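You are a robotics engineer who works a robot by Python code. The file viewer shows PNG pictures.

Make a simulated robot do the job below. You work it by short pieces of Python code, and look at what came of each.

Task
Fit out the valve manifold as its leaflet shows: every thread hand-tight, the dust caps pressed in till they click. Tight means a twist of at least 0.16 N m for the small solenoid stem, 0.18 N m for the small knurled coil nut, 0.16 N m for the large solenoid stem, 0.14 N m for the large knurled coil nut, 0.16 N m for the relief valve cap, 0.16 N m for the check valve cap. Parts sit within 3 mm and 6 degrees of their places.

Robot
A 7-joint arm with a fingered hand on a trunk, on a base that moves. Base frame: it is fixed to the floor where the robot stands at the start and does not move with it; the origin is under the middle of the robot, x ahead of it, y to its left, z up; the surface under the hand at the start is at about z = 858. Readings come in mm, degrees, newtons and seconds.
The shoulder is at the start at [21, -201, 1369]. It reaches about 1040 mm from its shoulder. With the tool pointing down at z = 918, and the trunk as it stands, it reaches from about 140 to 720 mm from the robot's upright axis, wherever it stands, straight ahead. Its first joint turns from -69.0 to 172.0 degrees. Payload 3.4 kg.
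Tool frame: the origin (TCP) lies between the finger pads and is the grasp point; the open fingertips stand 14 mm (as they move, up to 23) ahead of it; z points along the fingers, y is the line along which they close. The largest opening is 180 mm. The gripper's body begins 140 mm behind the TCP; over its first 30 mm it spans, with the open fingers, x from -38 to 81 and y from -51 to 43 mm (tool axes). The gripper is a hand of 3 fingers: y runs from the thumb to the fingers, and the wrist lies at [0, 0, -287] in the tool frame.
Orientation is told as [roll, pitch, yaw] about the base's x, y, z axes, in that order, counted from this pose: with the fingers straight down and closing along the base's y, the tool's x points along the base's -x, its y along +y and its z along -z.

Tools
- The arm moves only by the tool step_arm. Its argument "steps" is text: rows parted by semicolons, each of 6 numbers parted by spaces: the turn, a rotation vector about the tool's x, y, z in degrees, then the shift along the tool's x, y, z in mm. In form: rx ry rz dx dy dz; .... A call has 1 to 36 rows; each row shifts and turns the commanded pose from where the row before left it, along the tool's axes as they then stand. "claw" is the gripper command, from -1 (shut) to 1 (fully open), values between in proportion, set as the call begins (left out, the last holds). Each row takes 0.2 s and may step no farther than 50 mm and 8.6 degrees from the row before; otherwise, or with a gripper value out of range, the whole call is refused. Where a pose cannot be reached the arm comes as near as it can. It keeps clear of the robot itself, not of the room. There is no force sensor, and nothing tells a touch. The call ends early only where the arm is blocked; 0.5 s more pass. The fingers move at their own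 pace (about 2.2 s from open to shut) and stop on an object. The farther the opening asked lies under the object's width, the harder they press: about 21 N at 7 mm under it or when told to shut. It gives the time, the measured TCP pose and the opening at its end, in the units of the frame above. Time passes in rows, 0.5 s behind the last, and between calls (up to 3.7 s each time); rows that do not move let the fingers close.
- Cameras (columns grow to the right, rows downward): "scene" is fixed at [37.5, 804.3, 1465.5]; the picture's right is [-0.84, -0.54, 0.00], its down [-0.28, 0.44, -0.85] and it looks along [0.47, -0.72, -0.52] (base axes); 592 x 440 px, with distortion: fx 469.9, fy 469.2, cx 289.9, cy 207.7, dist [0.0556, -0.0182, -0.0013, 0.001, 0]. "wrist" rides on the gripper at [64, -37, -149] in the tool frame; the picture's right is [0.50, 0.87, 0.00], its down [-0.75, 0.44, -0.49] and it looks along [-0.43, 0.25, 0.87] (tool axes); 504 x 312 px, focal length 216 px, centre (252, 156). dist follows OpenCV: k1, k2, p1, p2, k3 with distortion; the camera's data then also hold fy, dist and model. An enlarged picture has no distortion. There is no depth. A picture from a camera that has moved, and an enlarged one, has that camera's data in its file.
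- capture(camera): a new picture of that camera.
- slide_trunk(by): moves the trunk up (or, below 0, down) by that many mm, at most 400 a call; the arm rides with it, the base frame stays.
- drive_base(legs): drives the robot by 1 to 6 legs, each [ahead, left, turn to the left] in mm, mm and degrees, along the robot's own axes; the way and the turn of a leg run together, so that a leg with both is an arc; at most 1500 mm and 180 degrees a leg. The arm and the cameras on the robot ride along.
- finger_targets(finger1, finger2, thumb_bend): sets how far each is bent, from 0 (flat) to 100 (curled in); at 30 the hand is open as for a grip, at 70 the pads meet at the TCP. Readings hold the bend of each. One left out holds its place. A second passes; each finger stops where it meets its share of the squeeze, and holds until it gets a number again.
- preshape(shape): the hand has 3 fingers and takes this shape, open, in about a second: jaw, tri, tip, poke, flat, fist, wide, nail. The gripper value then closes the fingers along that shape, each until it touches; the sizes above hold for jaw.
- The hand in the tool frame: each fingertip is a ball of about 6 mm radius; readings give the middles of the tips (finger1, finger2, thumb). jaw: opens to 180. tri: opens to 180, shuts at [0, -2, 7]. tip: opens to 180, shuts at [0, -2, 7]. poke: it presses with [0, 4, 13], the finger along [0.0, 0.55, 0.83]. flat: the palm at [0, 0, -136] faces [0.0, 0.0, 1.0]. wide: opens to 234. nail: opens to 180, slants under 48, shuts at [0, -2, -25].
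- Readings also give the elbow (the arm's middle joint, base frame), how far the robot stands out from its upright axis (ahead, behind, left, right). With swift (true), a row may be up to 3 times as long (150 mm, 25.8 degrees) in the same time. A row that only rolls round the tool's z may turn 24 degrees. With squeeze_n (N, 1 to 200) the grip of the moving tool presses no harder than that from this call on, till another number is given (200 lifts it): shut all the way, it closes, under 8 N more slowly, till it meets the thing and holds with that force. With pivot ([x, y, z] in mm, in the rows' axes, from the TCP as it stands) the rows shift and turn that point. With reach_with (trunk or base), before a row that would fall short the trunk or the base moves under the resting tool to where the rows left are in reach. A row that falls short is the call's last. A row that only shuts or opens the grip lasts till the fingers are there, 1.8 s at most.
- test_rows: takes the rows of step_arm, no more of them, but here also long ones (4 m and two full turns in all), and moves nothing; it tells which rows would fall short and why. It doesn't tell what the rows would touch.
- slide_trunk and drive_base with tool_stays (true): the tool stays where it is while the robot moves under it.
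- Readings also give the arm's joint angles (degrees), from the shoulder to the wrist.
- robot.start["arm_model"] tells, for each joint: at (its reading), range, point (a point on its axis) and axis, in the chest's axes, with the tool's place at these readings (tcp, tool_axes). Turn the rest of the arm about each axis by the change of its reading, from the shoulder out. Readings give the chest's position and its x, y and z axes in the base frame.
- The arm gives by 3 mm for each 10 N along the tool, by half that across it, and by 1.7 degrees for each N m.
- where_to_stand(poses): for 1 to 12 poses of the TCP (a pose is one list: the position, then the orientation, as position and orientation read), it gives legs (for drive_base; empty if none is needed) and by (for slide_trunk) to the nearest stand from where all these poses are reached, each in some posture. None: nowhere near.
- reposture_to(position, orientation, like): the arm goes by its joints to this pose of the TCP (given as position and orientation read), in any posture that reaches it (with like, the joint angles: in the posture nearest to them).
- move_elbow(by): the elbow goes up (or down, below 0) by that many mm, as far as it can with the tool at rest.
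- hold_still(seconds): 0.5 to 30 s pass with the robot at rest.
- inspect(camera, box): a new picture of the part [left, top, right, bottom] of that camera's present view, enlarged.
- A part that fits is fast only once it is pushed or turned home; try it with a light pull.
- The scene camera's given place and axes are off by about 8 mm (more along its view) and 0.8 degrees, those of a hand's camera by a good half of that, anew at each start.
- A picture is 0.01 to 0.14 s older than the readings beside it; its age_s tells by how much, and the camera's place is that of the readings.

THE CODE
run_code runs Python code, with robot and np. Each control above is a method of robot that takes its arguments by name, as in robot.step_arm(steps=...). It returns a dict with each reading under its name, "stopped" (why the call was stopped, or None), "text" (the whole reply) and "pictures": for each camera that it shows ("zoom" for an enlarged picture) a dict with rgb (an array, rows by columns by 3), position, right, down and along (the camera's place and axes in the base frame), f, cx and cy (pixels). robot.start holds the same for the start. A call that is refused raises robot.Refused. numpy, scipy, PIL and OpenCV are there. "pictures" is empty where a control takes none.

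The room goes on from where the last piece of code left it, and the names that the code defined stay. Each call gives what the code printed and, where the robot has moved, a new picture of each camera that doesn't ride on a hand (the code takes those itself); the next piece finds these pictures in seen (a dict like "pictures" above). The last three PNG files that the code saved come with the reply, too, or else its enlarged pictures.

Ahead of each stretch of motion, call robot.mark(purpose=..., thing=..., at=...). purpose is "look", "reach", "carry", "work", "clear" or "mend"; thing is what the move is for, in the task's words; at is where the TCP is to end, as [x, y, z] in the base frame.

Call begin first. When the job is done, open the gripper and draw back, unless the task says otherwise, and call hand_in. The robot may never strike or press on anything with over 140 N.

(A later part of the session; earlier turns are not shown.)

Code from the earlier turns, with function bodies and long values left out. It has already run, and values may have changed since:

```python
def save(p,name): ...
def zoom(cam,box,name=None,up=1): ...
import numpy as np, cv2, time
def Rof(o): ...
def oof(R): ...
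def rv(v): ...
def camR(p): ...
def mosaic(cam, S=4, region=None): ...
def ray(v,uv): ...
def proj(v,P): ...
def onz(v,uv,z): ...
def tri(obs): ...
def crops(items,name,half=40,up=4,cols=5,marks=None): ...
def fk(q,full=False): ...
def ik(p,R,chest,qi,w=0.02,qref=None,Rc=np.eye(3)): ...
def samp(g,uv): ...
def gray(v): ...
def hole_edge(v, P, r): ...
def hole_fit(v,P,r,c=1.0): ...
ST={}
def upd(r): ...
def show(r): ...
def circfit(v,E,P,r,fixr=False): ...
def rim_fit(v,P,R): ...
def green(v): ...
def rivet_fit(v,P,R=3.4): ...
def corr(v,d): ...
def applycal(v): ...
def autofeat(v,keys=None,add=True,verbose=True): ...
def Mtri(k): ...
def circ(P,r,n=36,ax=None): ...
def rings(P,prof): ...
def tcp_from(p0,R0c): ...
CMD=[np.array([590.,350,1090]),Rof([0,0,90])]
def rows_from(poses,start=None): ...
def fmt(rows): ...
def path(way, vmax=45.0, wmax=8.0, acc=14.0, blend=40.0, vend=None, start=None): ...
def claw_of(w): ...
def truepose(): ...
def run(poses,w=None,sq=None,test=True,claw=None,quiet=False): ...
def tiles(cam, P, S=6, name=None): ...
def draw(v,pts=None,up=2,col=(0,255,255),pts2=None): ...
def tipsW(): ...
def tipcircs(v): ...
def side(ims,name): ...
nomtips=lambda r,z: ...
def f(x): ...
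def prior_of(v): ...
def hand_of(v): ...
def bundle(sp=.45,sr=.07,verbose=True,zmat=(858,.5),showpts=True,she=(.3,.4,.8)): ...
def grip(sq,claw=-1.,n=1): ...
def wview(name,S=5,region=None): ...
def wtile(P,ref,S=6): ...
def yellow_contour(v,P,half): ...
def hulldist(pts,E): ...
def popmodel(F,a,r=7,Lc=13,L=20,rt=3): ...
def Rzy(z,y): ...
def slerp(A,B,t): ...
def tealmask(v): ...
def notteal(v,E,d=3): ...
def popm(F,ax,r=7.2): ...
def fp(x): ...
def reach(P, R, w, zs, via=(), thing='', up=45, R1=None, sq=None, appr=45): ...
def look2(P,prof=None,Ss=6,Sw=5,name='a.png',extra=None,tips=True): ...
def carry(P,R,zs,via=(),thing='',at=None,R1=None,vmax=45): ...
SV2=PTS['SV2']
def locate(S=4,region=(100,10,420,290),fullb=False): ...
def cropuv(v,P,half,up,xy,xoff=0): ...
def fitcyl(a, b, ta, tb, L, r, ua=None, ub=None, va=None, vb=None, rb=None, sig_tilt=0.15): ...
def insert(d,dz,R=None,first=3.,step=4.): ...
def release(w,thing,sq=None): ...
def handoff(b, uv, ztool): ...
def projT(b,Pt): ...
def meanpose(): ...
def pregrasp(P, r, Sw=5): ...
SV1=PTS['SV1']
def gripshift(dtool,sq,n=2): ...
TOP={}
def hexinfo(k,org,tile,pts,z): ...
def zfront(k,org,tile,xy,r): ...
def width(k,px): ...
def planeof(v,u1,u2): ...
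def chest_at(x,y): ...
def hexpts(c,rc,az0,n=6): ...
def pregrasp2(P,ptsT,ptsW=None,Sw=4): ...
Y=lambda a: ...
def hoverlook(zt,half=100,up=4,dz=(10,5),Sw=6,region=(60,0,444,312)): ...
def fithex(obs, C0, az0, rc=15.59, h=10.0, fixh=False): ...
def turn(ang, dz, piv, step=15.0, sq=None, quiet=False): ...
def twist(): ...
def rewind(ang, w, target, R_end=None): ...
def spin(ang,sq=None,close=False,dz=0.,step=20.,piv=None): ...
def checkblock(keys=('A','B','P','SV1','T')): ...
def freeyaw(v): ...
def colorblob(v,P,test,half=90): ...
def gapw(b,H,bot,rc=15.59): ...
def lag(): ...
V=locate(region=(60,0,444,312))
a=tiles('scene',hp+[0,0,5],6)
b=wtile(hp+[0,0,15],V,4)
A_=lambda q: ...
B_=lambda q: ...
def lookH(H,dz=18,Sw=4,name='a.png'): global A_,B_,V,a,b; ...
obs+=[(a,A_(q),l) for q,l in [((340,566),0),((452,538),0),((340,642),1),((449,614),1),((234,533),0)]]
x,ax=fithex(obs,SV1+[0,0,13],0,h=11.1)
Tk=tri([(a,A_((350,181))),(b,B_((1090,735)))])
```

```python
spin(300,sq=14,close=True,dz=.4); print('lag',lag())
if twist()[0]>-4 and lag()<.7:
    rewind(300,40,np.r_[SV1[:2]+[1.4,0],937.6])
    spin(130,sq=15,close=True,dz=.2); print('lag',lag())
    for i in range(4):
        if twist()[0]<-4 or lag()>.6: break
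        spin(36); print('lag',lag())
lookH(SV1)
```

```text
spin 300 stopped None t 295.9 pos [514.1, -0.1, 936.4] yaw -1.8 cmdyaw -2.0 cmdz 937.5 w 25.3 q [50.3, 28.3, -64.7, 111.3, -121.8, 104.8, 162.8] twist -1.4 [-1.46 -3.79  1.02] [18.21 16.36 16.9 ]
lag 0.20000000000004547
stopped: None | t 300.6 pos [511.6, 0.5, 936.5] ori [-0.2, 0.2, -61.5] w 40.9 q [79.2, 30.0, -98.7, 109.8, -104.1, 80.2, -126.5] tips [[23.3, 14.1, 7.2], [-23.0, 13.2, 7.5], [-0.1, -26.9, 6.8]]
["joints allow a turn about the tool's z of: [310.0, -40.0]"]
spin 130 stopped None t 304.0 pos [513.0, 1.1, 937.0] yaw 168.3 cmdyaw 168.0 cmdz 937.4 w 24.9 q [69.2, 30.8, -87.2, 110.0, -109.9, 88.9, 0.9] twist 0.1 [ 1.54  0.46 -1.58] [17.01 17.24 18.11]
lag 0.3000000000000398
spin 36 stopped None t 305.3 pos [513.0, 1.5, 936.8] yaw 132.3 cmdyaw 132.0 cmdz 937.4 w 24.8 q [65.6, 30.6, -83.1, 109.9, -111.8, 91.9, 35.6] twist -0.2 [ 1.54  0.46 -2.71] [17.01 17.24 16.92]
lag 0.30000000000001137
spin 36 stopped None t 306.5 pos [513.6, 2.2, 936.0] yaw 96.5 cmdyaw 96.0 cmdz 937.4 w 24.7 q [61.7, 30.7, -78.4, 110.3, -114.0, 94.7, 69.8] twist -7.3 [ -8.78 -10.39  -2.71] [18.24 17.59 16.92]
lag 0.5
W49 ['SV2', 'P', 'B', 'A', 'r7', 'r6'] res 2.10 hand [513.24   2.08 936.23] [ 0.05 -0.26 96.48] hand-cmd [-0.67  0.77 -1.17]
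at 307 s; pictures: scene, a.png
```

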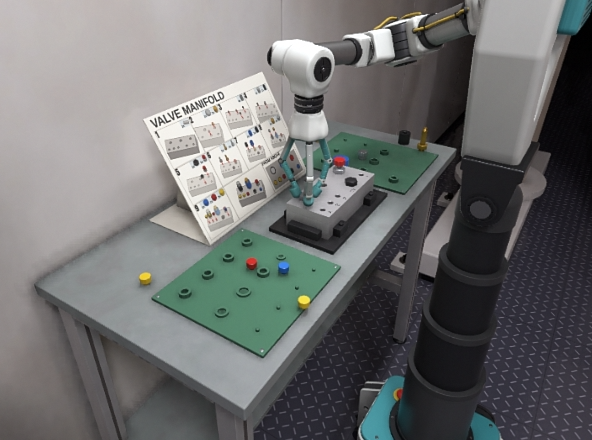

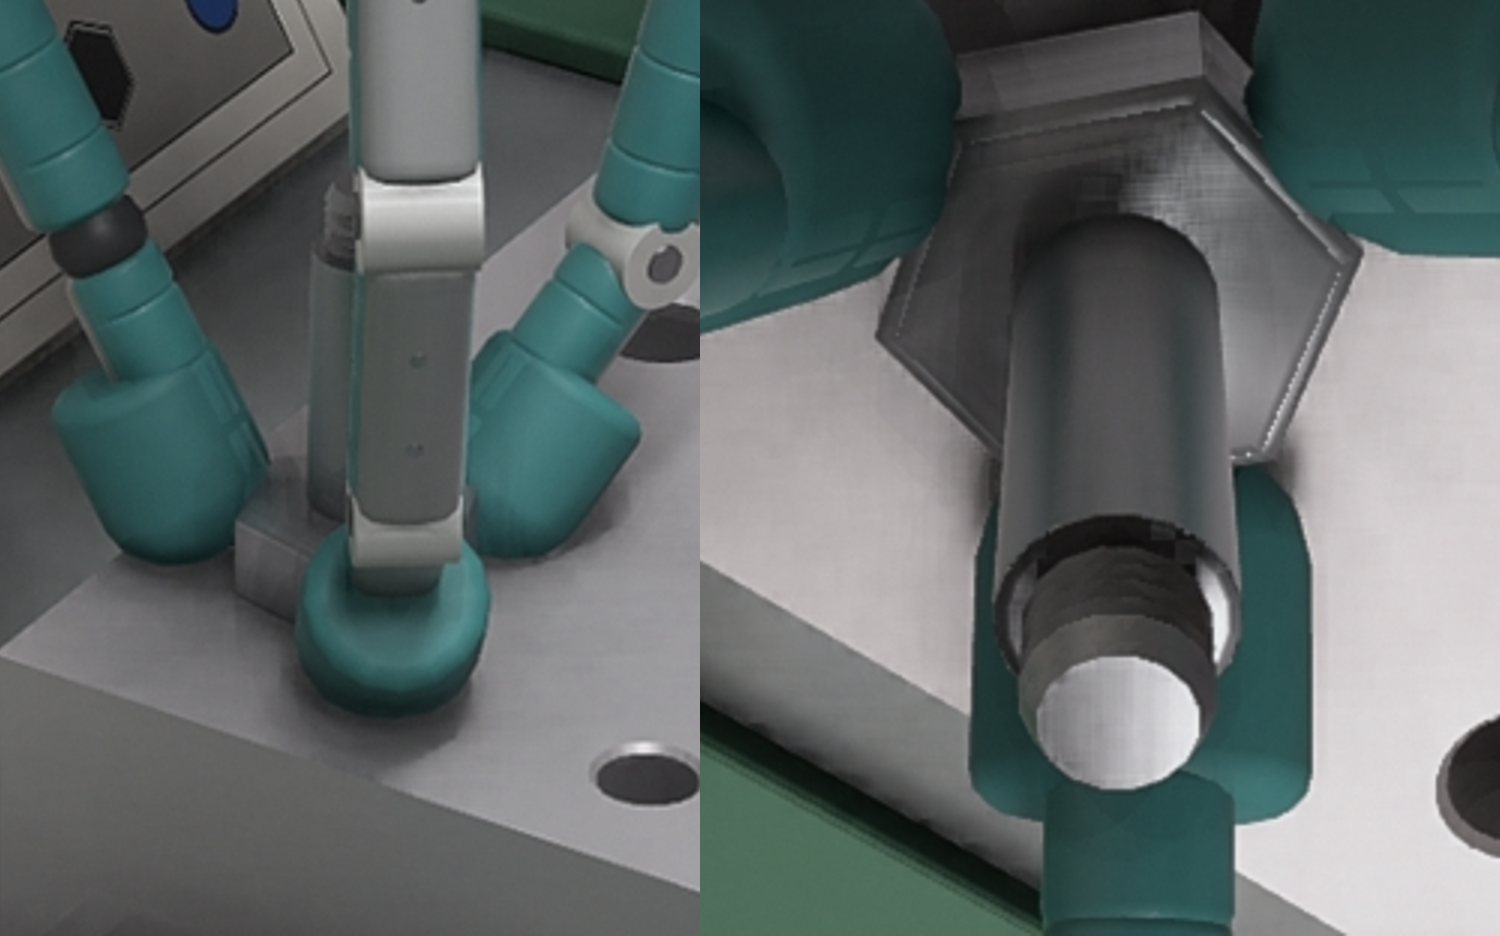

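```python
def tlag(): return (oof(ST['true'][1])[2]-oof(CMD[1])[2]+180)%360-180
spin(21,step=10); print('lag',lag(),tlag())
for i in range(2):
    if (lag()+tlag())/2>=.85: break
    spin(7,step=8); print('lag',lag(),tlag())
lookH(SV1); y0=freeyaw(V)[1][2]; print(y0-oof(CMD[1])[2])
```

```text
spin 21 stopped None t 308.1 pos [514.0, 1.9, 936.0] yaw 76.1 cmdyaw 75.0 cmdz 937.4 w 24.7 q [60.1, 30.6, -76.5, 110.5, -115.1, 96.0, 89.6] twist -5.7 [ -4.12 -10.39  -2.71] [18.78 17.59 16.92]
lag 1.1000000000000227 1.1139096834280622
W50 ['SV2', 'P', 'A', 'r5', 'r7', 'r6', 'r8'] res 4.46 hand [513.6    1.63 936.16] [ 0.02 -0.27 76.05] hand-cmd [-0.31  0.33 -1.24]
1.0533442719537476
at 308 s; pictures: scene, a.png
```

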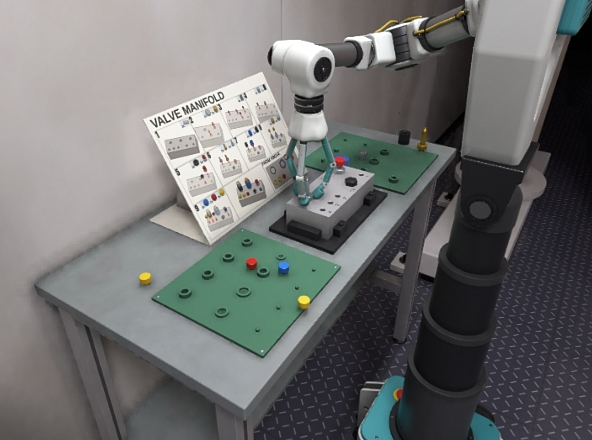

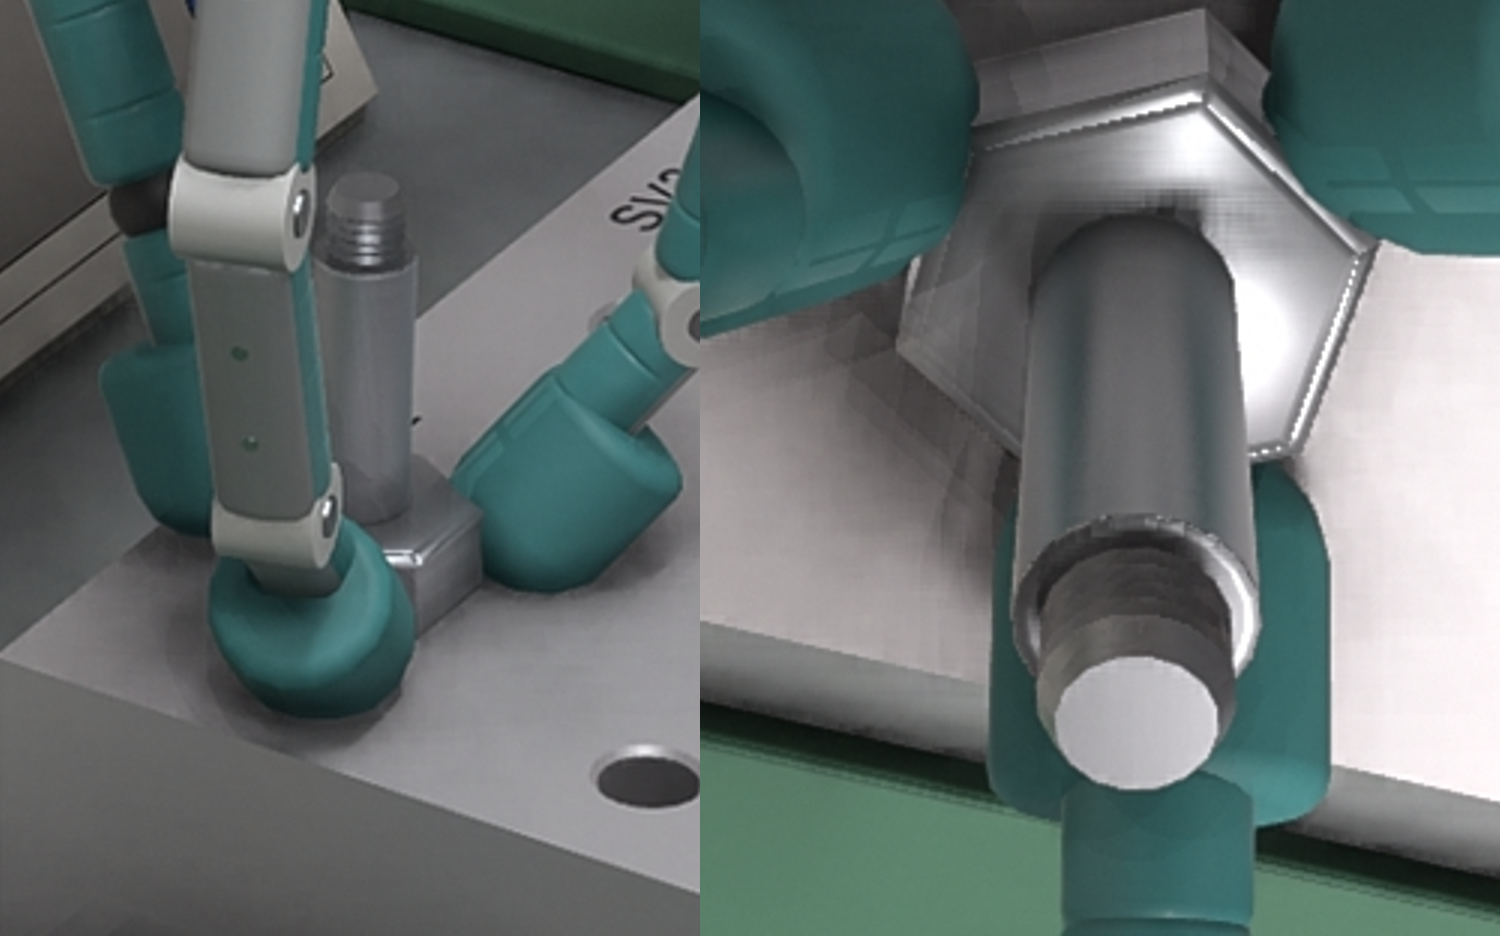

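```python
release(46,'small solenoid stem')
V=locate(region=(60,0,444,312)); y1=freeyaw(V)[1][2]; print(y0,y1,'torque',(y0-y1)/1.7)
assert (y0-y1)/1.7>.25
P=np.r_[TOP['stemB'][:2]+[-3.5,2.4],883.8]
reach(P,Y(41.8),46,1025,thing='large solenoid stem',appr=80,via=[((470,-300,1015),Y(58))])
a,b,zt=pregrasp2(np.r_[TOP['stemB'][:2],879.3],hexpts([0,0,0],15.59,0),None,Sw=4)
```

```text
stopped: None | t 309.6 pos [512.9, -0.6, 936.6] ori [0.1, -0.3, 75.4] w 45.7 q [60.0, 30.6, -76.4, 110.5, -115.1, 96.2, 90.2] tips [[24.9, 14.5, 6.9], [-25.9, 15.5, 6.8], [0.1, -28.3, 7.3]]
["joints allow a turn about the tool's z of: [90.0, -270.0]"]
W51 ['SV2', 'P', 'A', 'r5', 'r7', 'r6', 'r8'] res 1.34 hand [513.45  -0.01 936.39] [ 0.08 -0.25 75.36] hand-cmd [-0.46 -1.31 -1.01]
76.05334427195373 75.36026008349532 torque 0.4076965814461259
stopped: None | t 314.2 pos [425.9, -536.7, 884.0] ori [0.0, -0.1, 42.0] w 45.6 q [47.5, 98.3, -83.7, 98.8, -89.9, 53.6, 49.2] tips [[24.9, 14.5, 6.9], [-25.9, 15.5, 6.8], [0.1, -28.3, 7.3]]
["joints allow a turn about the tool's z of: [120.0, -220.0]"]
  true [ 425.86 -536.1   883.01] [ 0.02 -0.09 42.05] true-cmd [ 2.08 -2.21 -0.79] [ 0.07 -0.05  0.25]
top at tool z 4.206624293000004
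centre px [518.47 307.21] mm/px(2x) ~0.096
at 314 s; pictures: scene, a.png
```

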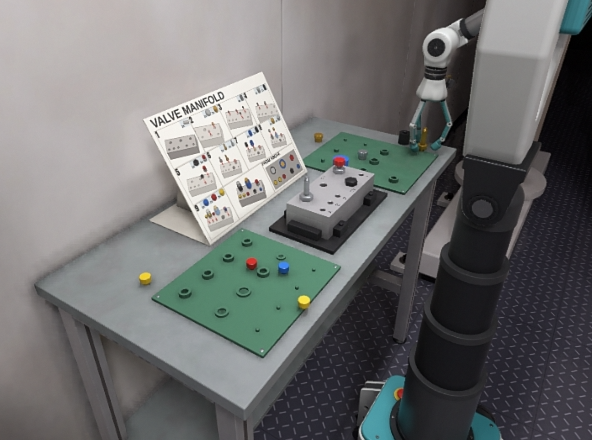

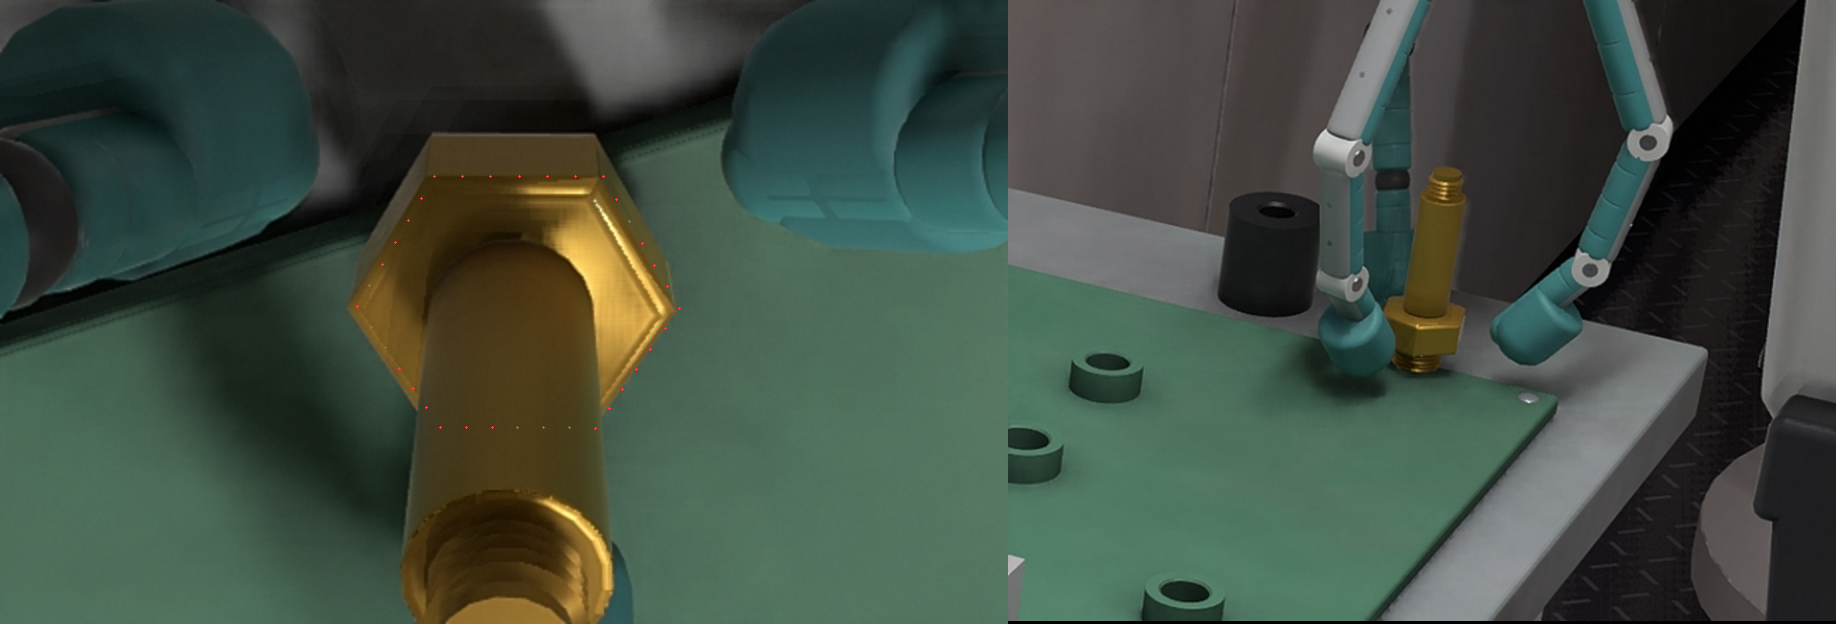

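```python
o=handoff(b,np.array((512,307))/2,zt); print(o)
gripshift([o[0],o[1],0.],7); print(twist())
a=tiles('scene',TOP['stemB']-[0,0,25],6); draw(a,None,1.5).save('b.png')
assert 21<ST['gripper_width']<30
robot.mark(purpose='carry',thing='large solenoid stem',at=[float(SV2[0]),float(SV2[1]),942.])
way=[(np.r_[CMD[0][:2],965],CMD[1]),((450,-400,1015),Y(110)),((485,-220,1020),Y(200)),((SV2[0]+1,SV2[1],1015),Y(270)),((SV2[0]+1,SV2[1],954.),Y(270))]
ps=path(way,wmax=8.4,blend=28,vend=5); print(len(ps))
run(ps,claw=-1,sq=14); print(twist())
lookH(SV2,dz=20,Sw=3.5)
```

```text
[-0.3  -0.55  4.21]
stopped: None | t 315.7 pos [427.2, -537.2, 884.2] ori [0.0, -0.1, 42.0] w 25.0 q [47.6, 98.2, -83.6, 98.8, -90.0, 53.6, 49.2] tips [[16.4, 9.7, 7.7], [-16.4, 10.1, 6.9], [0.2, -15.9, 7.4]]
["joints allow a turn about the tool's z of: [120.0, -220.0]"]
(np.float64(-0.10118839510107591), array([ 0.6 , -1.63,  0.72]), array([19.05, 19.26, 15.9 ]))
34
stopped: None | t 323.0 pos [514.6, -78.6, 954.8] ori [-0.2, 0.1, -89.5] w 24.0 q [64.7, 43.2, -78.8, 115.9, -109.3, 92.2, -109.7] tips [[15.9, 11.3, 7.2], [-16.4, 10.1, 6.9], [0.3, -13.7, 5.7]]
["joints allow a turn about the tool's z of: [290.0, -60.0]"]
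  true [512.9  -78.95 953.99] [ -0.32   0.09 -89.51] true-cmd [-1.83 -0.24 -0.01] [0.09 0.32 0.49]
(np.float64(1.676185982754589), array([ 5.4 , -1.63,  1.25]), array([19.51, 19.26, 13.7 ]))
W52 ['T', 'P', 'B'] res 2.09 hand [513.81 -78.18 954.33] [ -0.19   0.09 -89.52] hand-cmd [-0.93  0.52  0.33]
at 323 s; pictures: scene, b.png, a.png
```

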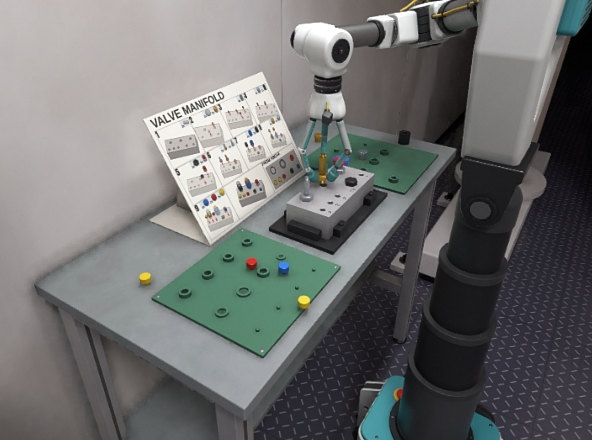

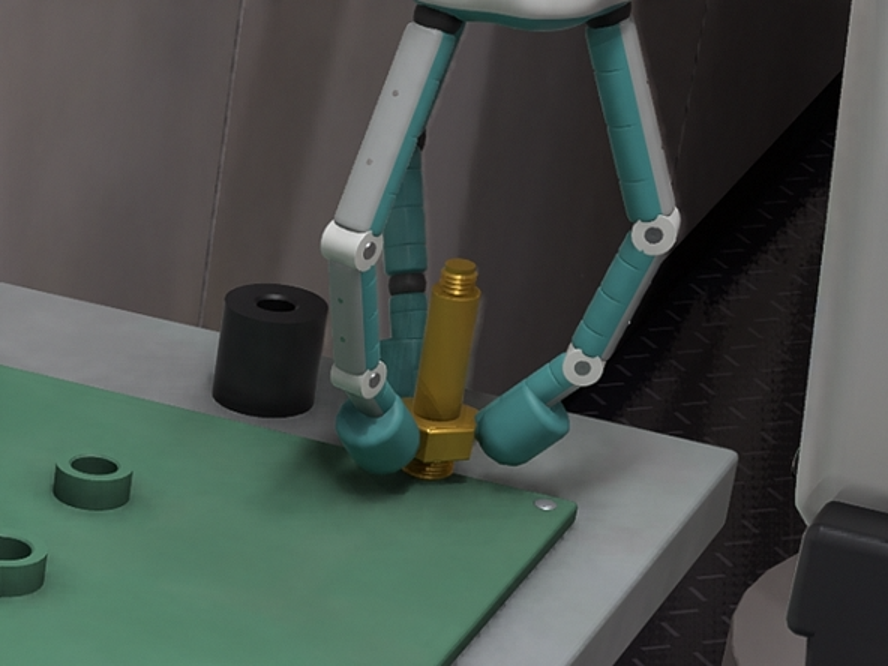

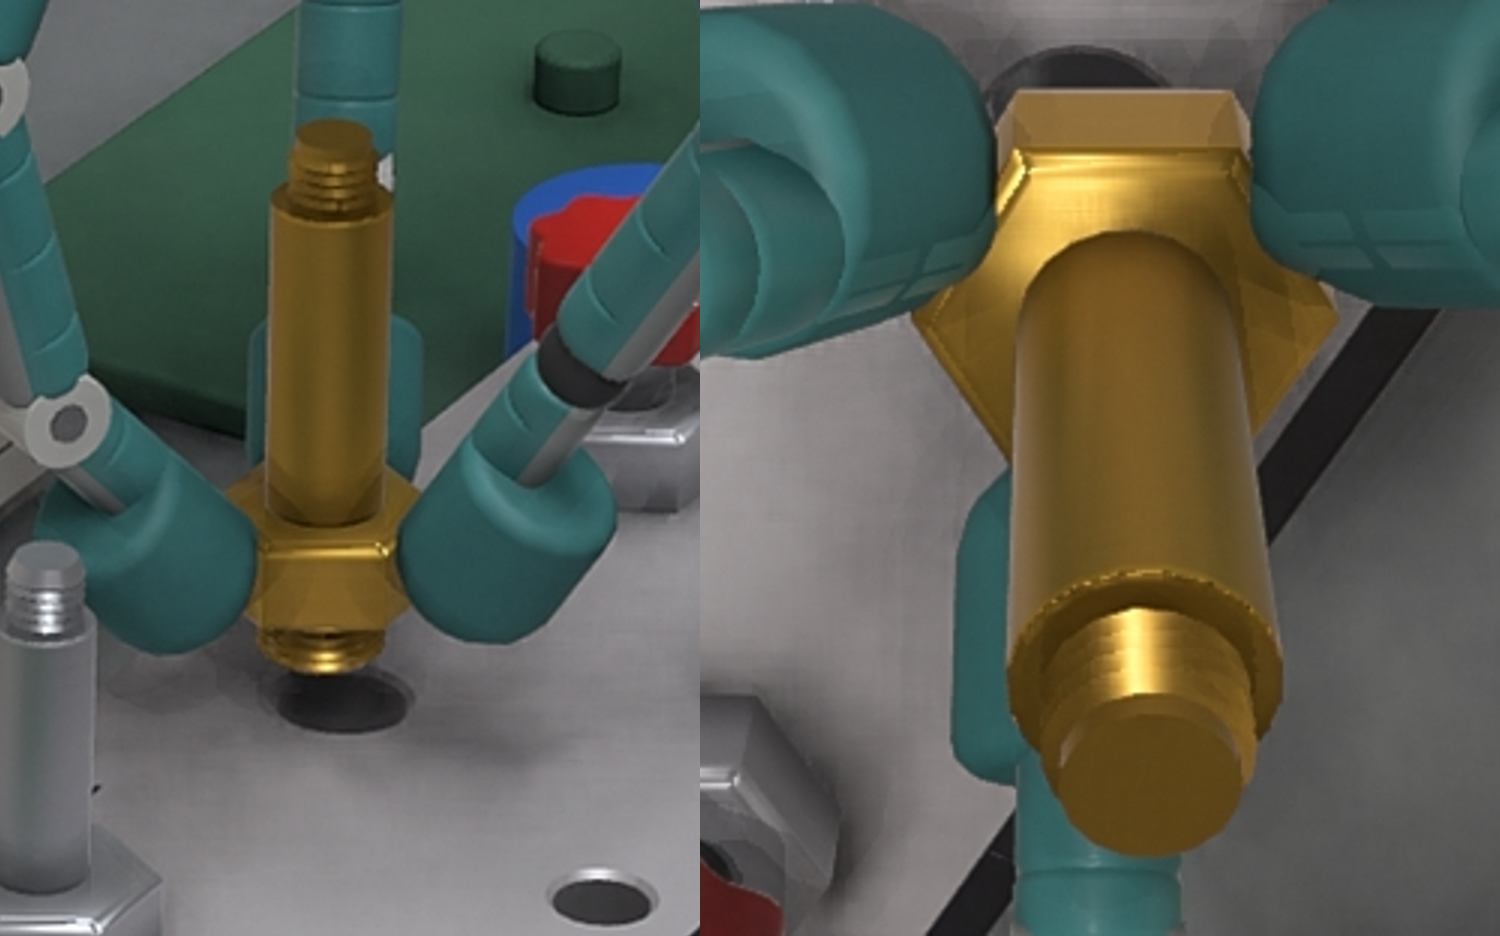

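```python
obs=[(b,B_(q),l) for q,l in [((1016,90),1),((1232,92),1),((1017,148),0),((1242,150),0),((911,317),0),((1339,318),0)]]
obs+=[(a,A_(q),l) for q,l in [((262,556),0),((388,556),0),((262,627),1),((384,627),1)]]
x,ax=fithex(obs,ST['true'][0]+[0,0,-4],30,h=11)
Tk=tri([(a,A_((334,136))),(b,B_((1151,781)))]); print('top',Tk)
ax2=(x[:3]-Tk[0]); L=np.linalg.norm(ax2); ax2/=L; print(L,ax2,np.degrees(np.arccos(-ax2[2])))
tip=x[:3]+ax2*21.3; print('tip',tip,'d',SV2-tip, 'tool',ST['true'][1].T@(x[:3]-ST['true'][0]))
```

```text
hex [517.11 -77.83 949.84  30.04  -0.13   1.65  10.64] res 0.56 [np.int64(2), np.int64(1), np.int64(2), np.int64(1), np.int64(3), np.int64(0), np.int64(1), np.int64(2), np.int64(1), np.int64(2)]
top (array([ 518.28,  -78.02, 1003.7 ]), [0.053035194036335, 0.05303519403620953])
53.868257470069004 [-0.02  0.   -1.  ] 1.2622560470801154
tip [516.65 -77.75 928.55] d [-2.91 -0.95 -6.77] tool [0.32 3.32 4.48]
at 323 s; pictures: none, as the robot has not moved
```

```python
insert([-3.0,-.85],14.7,first=4.5,step=3.5); print(twist())
lookH(SV2,dz=20,Sw=3.5)
```

```text
stopped: None | t 324.5 pos [510.1, -80.9, 942.0] ori [-0.1, 0.1, -89.5] w 24.0 q [63.5, 43.5, -79.5, 115.9, -110.7, 91.0, -109.8] tips [[15.8, 10.5, 7.5], [-15.1, 10.2, 7.5], [0.3, -13.7, 5.7]]
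["joints allow a turn about the tool's z of: [290.0, -60.0]"]
  true [510.28 -79.83 941.01] [ -0.19   0.15 -89.57] true-cmd [-1.45 -0.27  1.71] [0.15 0.19 0.43]
(np.float64(0.27395249361367746), array([ 3.61, -4.04,  1.25]), array([18.97, 18.22, 13.7 ]))
W53 ['T', 'P', 'B', 'r4'] res 2.37 hand [510.16 -78.98 941.83] [ -0.18   0.12 -89.52] hand-cmd [-1.57  0.58  2.53]
at 325 s; pictures: scene, a.png
```

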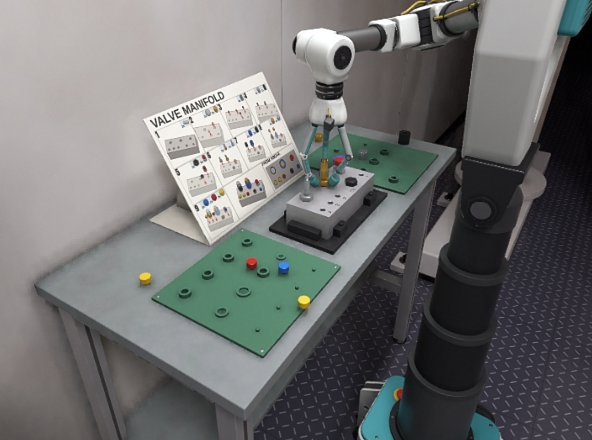

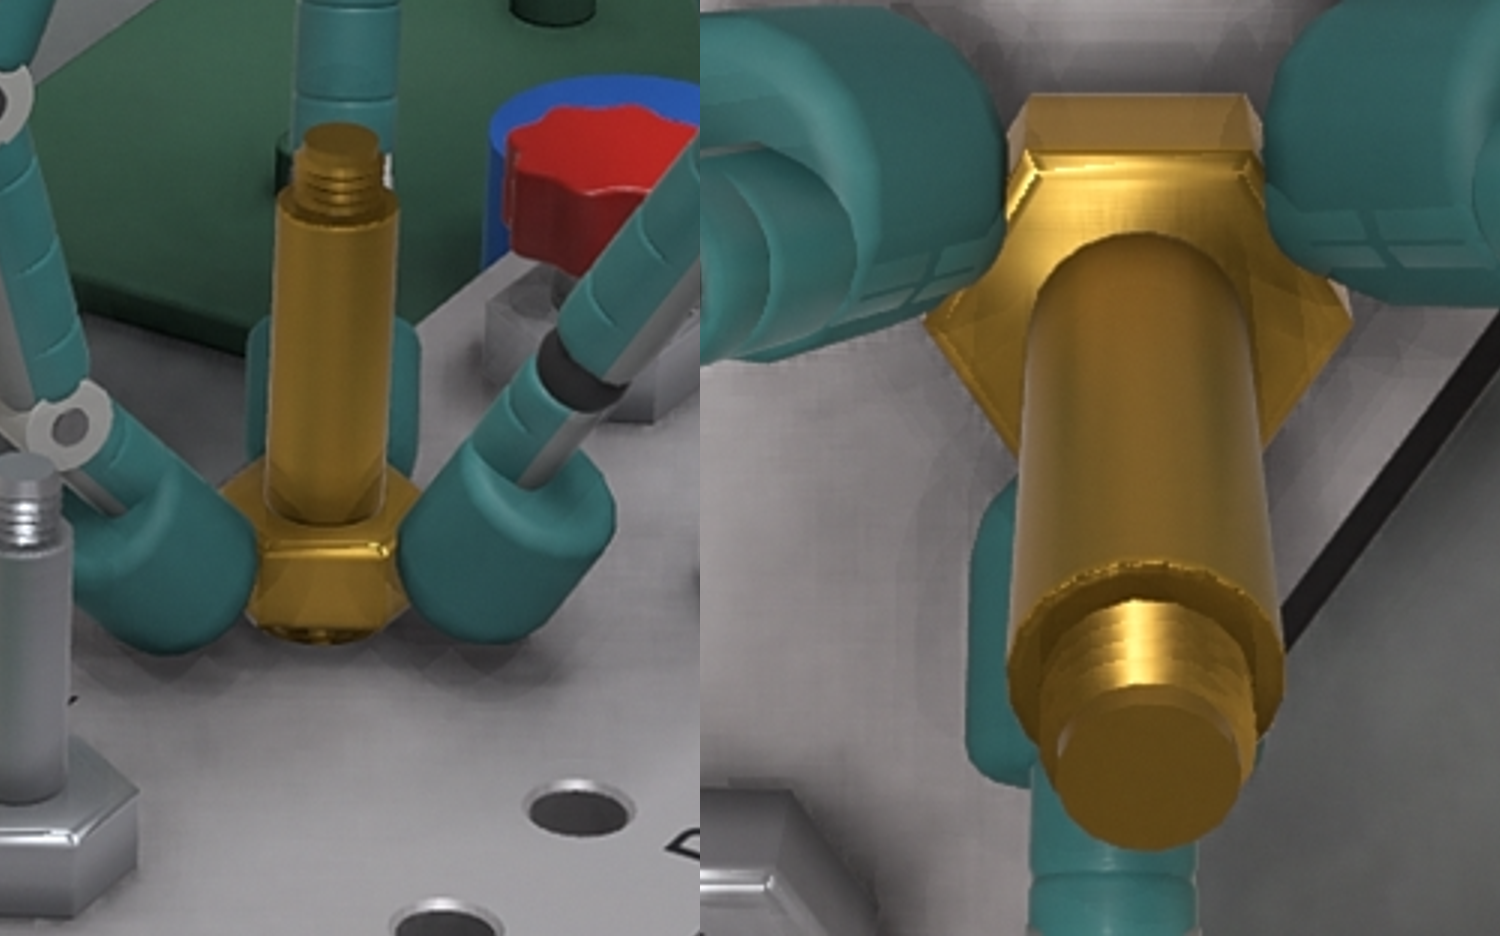

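```python
g=gapw(b,SV2,[B_((1030,94)),B_((1246,95))])
print(ST['true'][1].T@(SV2-ST['true'][0]))
robot.mark(purpose='work',thing='large solenoid stem',at=[float(SV2[0]),float(SV2[1]),937.])
spin(280,sq=14,dz=.8,piv=np.array([.3,3.4])); print('lag',lag())
lookH(SV2,dz=20,Sw=3.5)
```

```text
gap 4.01 az 31.2 res 1.82
[ 0.2   3.64 20.05]
spin 280 stopped None t 328.3 pos [513.1, -82.9, 941.5] yaw -9.4 cmdyaw -10.0 cmdz 938.5 w 23.7 q [43.8, 39.3, -55.5, 116.5, -121.1, 105.2, 161.6] twist -0.7 [ 4.26 -7.64  1.25] [19.36 19.32 13.7 ]
lag 0.5999999999999943
W54 ['T', 'P', 'B', 'A', 'r4'] res 3.88 hand [513.18 -82.94 940.51] [-0.02  0.05 -9.34] hand-cmd [-1.66 -0.29  2.01]
at 328 s; pictures: scene, a.png
```

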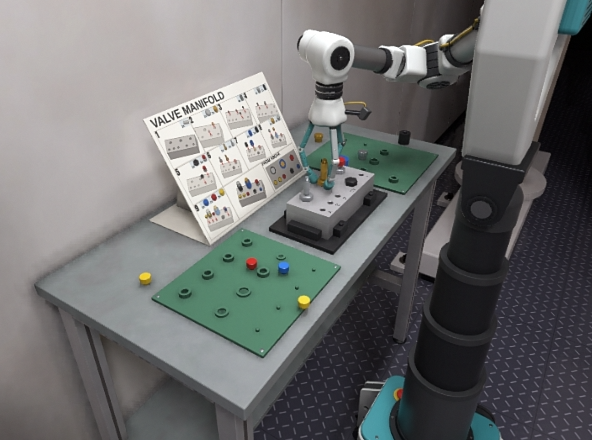

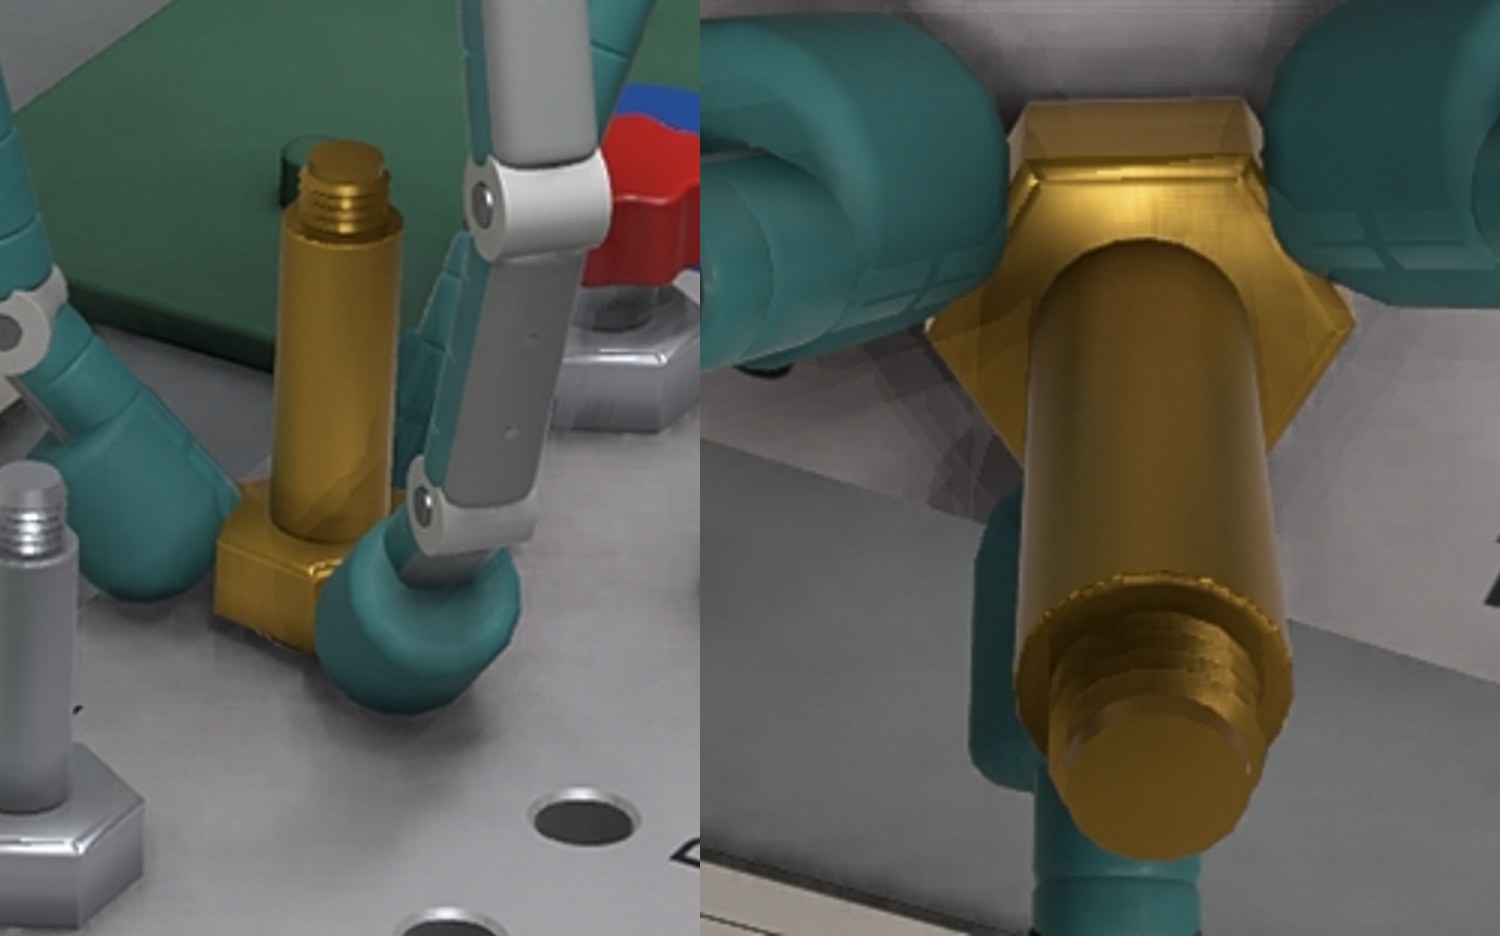

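```python
g=gapw(b,SV2,[B_((1030,101)),B_((1246,98))])
rewind(300,38.5,np.r_[SV2[:2]+[1.2,0.],939.6])
spin(300,sq=14,close=True,dz=.7); print('lag',lag())
rewind(300,38.5,np.r_[SV2[:2]+[1.2,0.],938.1])
lookH(SV2,dz=20,Sw=3.5)
```

```text
gap 2.51 az 51.6 res 1.78
stopped: None | t 333.0 pos [514.9, -79.1, 940.5] ori [0.0, 0.2, -69.3] w 39.5 q [73.1, 43.4, -91.3, 115.2, -107.1, 83.6, -127.4] tips [[21.6, 13.0, 7.1], [-21.6, 13.3, 7.6], [-0.5, -26.2, 6.8]]
["joints allow a turn about the tool's z of: [310.0, -40.0]"]
spin 300 stopped None t 337.8 pos [515.0, -79.2, 938.4] yaw -9.6 cmdyaw -10.0 cmdz 938.9 w 25.4 q [43.6, 38.6, -55.7, 116.2, -121.7, 105.4, 162.1] twist -1.0 [ 0.42 -2.57 -0.94] [17.97 17.09 18.2 ]
lag 0.39999999999997726
stopped: None | t 342.6 pos [514.0, -80.8, 938.2] ori [0.1, -0.1, -69.5] w 37.9 q [72.8, 43.5, -91.3, 115.1, -107.4, 83.6, -127.5] tips [[22.8, 13.1, 7.4], [-21.8, 12.2, 6.7], [-0.3, -24.7, 7.0]]
["joints allow a turn about the tool's z of: [320.0, -40.0]"]
W55 ['P', 'B'] res 2.20 hand [513.09 -79.99 937.99] [  0.01   0.01 -69.59] hand-cmd [-1.84 -1.29 -0.11]
at 343 s; pictures: scene, a.png
```

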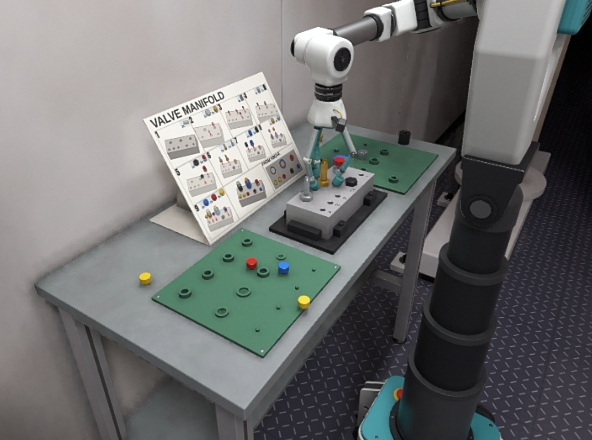

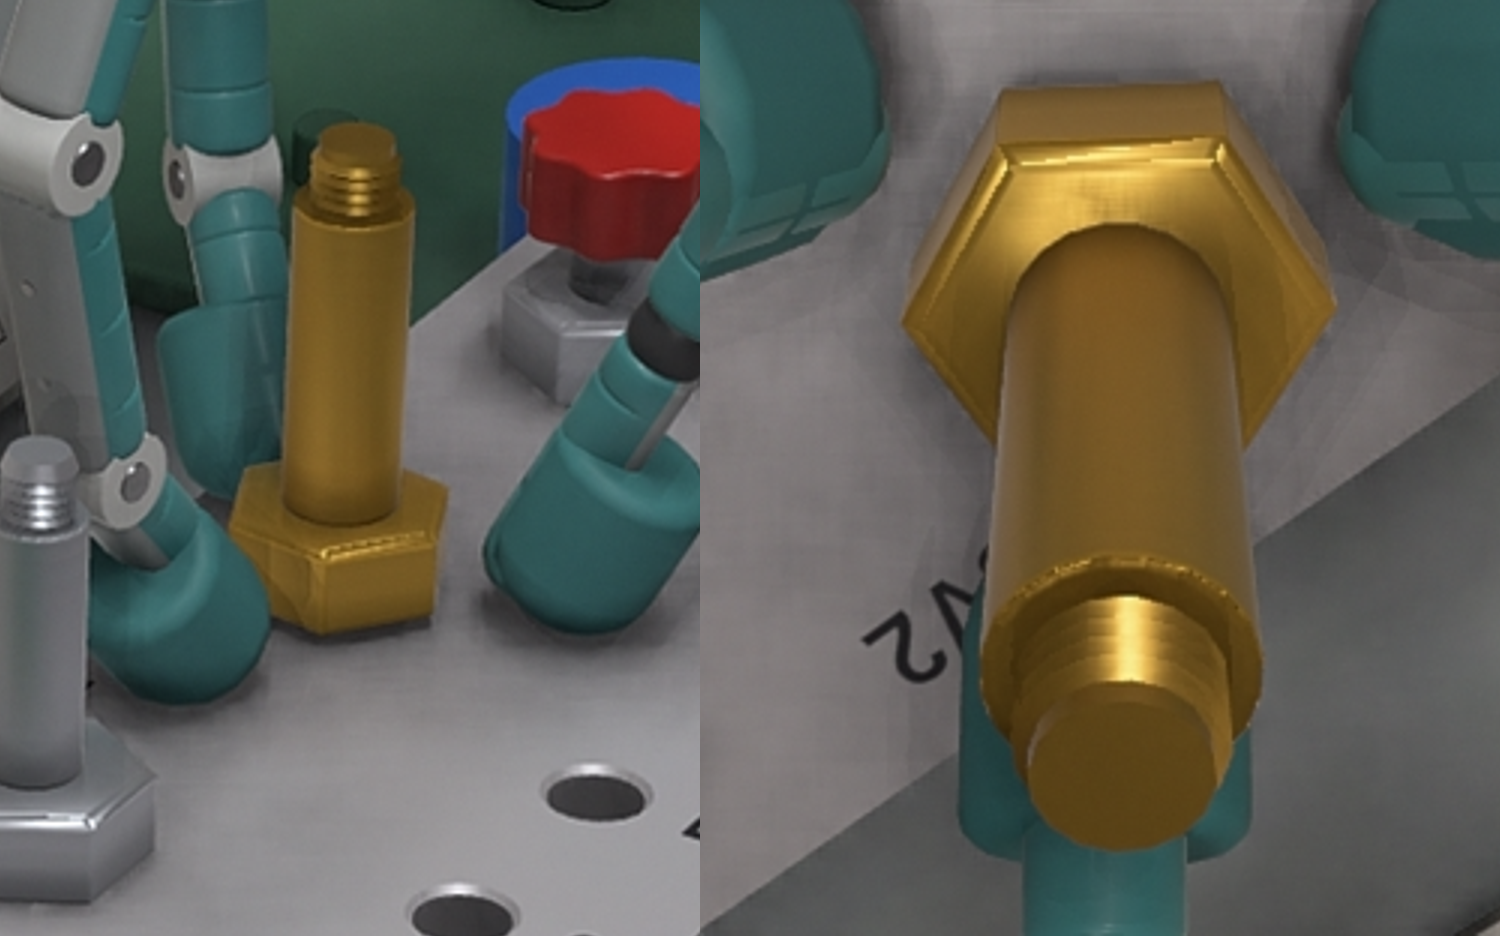

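```python
g=gapw(b,SV2,[B_((1002,88)),B_((1219,81))])
assert g[0]>1.0
spin(300,sq=14,close=True,dz=.5); print('lag',lag())
if twist()[0]>-4 and lag()<.8:
    rewind(300,38.5,np.r_[SV2[:2]+[1.2,0.3],937.6])
    spin(145,sq=15,close=True,dz=.2); print('lag',lag())
    for i in range(4):
        if twist()[0]<-4 or lag()>.75: break
        spin(36); print('lag',lag())
lookH(SV2,dz=20,Sw=3.5)
```

```text
gap 1.65 az 53.8 res 1.77
spin 300 stopped None t 347.8 pos [514.4, -80.6, 935.9] yaw -9.7 cmdyaw -10.0 cmdz 937.6 w 24.3 q [44.2, 39.0, -56.6, 116.2, -121.3, 104.6, 162.4] twist 0.3 [ 2.26 -3.02  1.68] [16.67 16.7  17.01]
lag 0.29999999999998295
stopped: None | t 352.7 pos [513.5, -79.5, 936.3] ori [-0.2, 0.3, -69.4] w 39.5 q [73.1, 43.4, -91.9, 114.9, -107.1, 83.1, -127.7] tips [[21.9, 13.1, 7.3], [-22.5, 12.4, 7.3], [0.1, -25.3, 7.2]]
["joints allow a turn about the tool's z of: [320.0, -40.0]"]
spin 145 stopped None t 356.5 pos [512.6, -78.4, 937.0] yaw 145.8 cmdyaw 145.0 cmdz 937.4 w 25.7 q [61.2, 42.9, -77.3, 115.2, -112.0, 92.1, 13.9] twist 2.2 [ 5.31 -0.74  2.  ] [17.65 17.22 17.21]
lag 0.8000000000000114
W56 ['P', 'B', 'A'] res 1.28 hand [513.37 -78.24 936.5 ] [  0.01  -0.22 145.61] hand-cmd [-1.57  0.17 -0.9 ]
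at 357 s; pictures: scene, a.png
```

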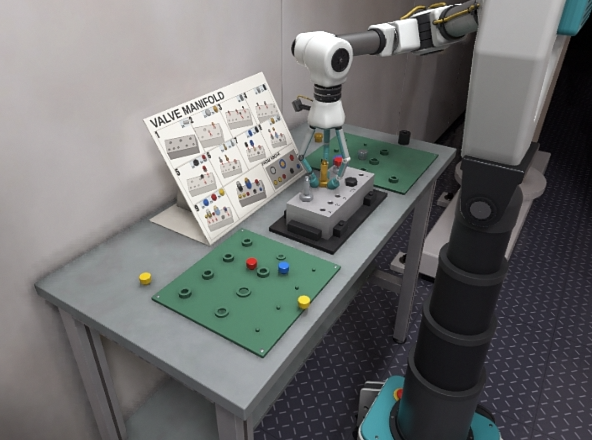

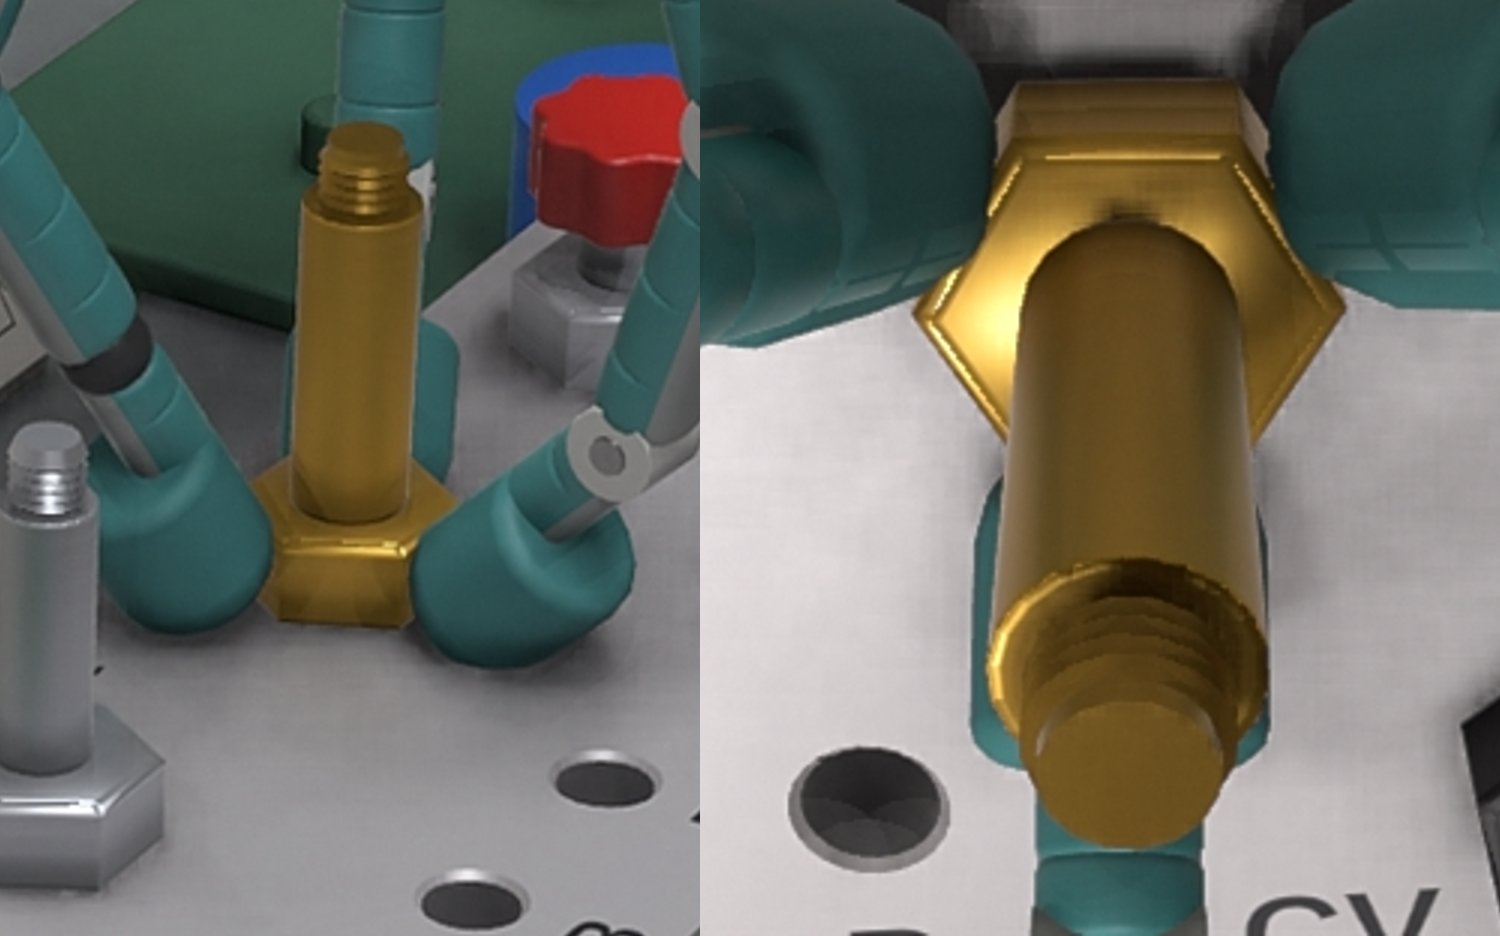

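```python
for i in range(4):
    spin(40); print('lag',lag(),tlag())
    if twist()[0]<-4 or (lag()+tlag())/2>.9: break
lookH(SV2,dz=20,Sw=3.5); y0=freeyaw(V)[1][2]; print(y0-oof(CMD[1])[2])
```

```text
spin 40 stopped None t 357.7 pos [513.4, -78.9, 936.4] yaw 105.9 cmdyaw 105.0 cmdz 937.4 w 25.9 q [56.9, 42.5, -72.3, 115.5, -114.2, 94.9, 52.5] twist -2.2 [-2.3  -6.18  2.  ] [18.07 16.6  17.21]
lag 0.8999999999999773 0.8932744547910261
spin 40 stopped None t 359.0 pos [514.9, -78.3, 936.5] yaw 66.3 cmdyaw 65.0 cmdz 937.4 w 25.6 q [53.2, 41.9, -67.8, 115.7, -116.2, 97.3, 90.4] twist -9.4 [-12.9  -17.21   2.  ] [19.04 16.49 17.21]
lag 1.3000000000000114 1.426627387061103
W57 ['P', 'B', 'A'] res 5.49 hand [515.13 -78.02 936.63] [-0.05 -0.26 66.29] hand-cmd [ 0.2   0.39 -0.77]
1.4618043159205456
at 359 s; pictures: scene, a.png
```

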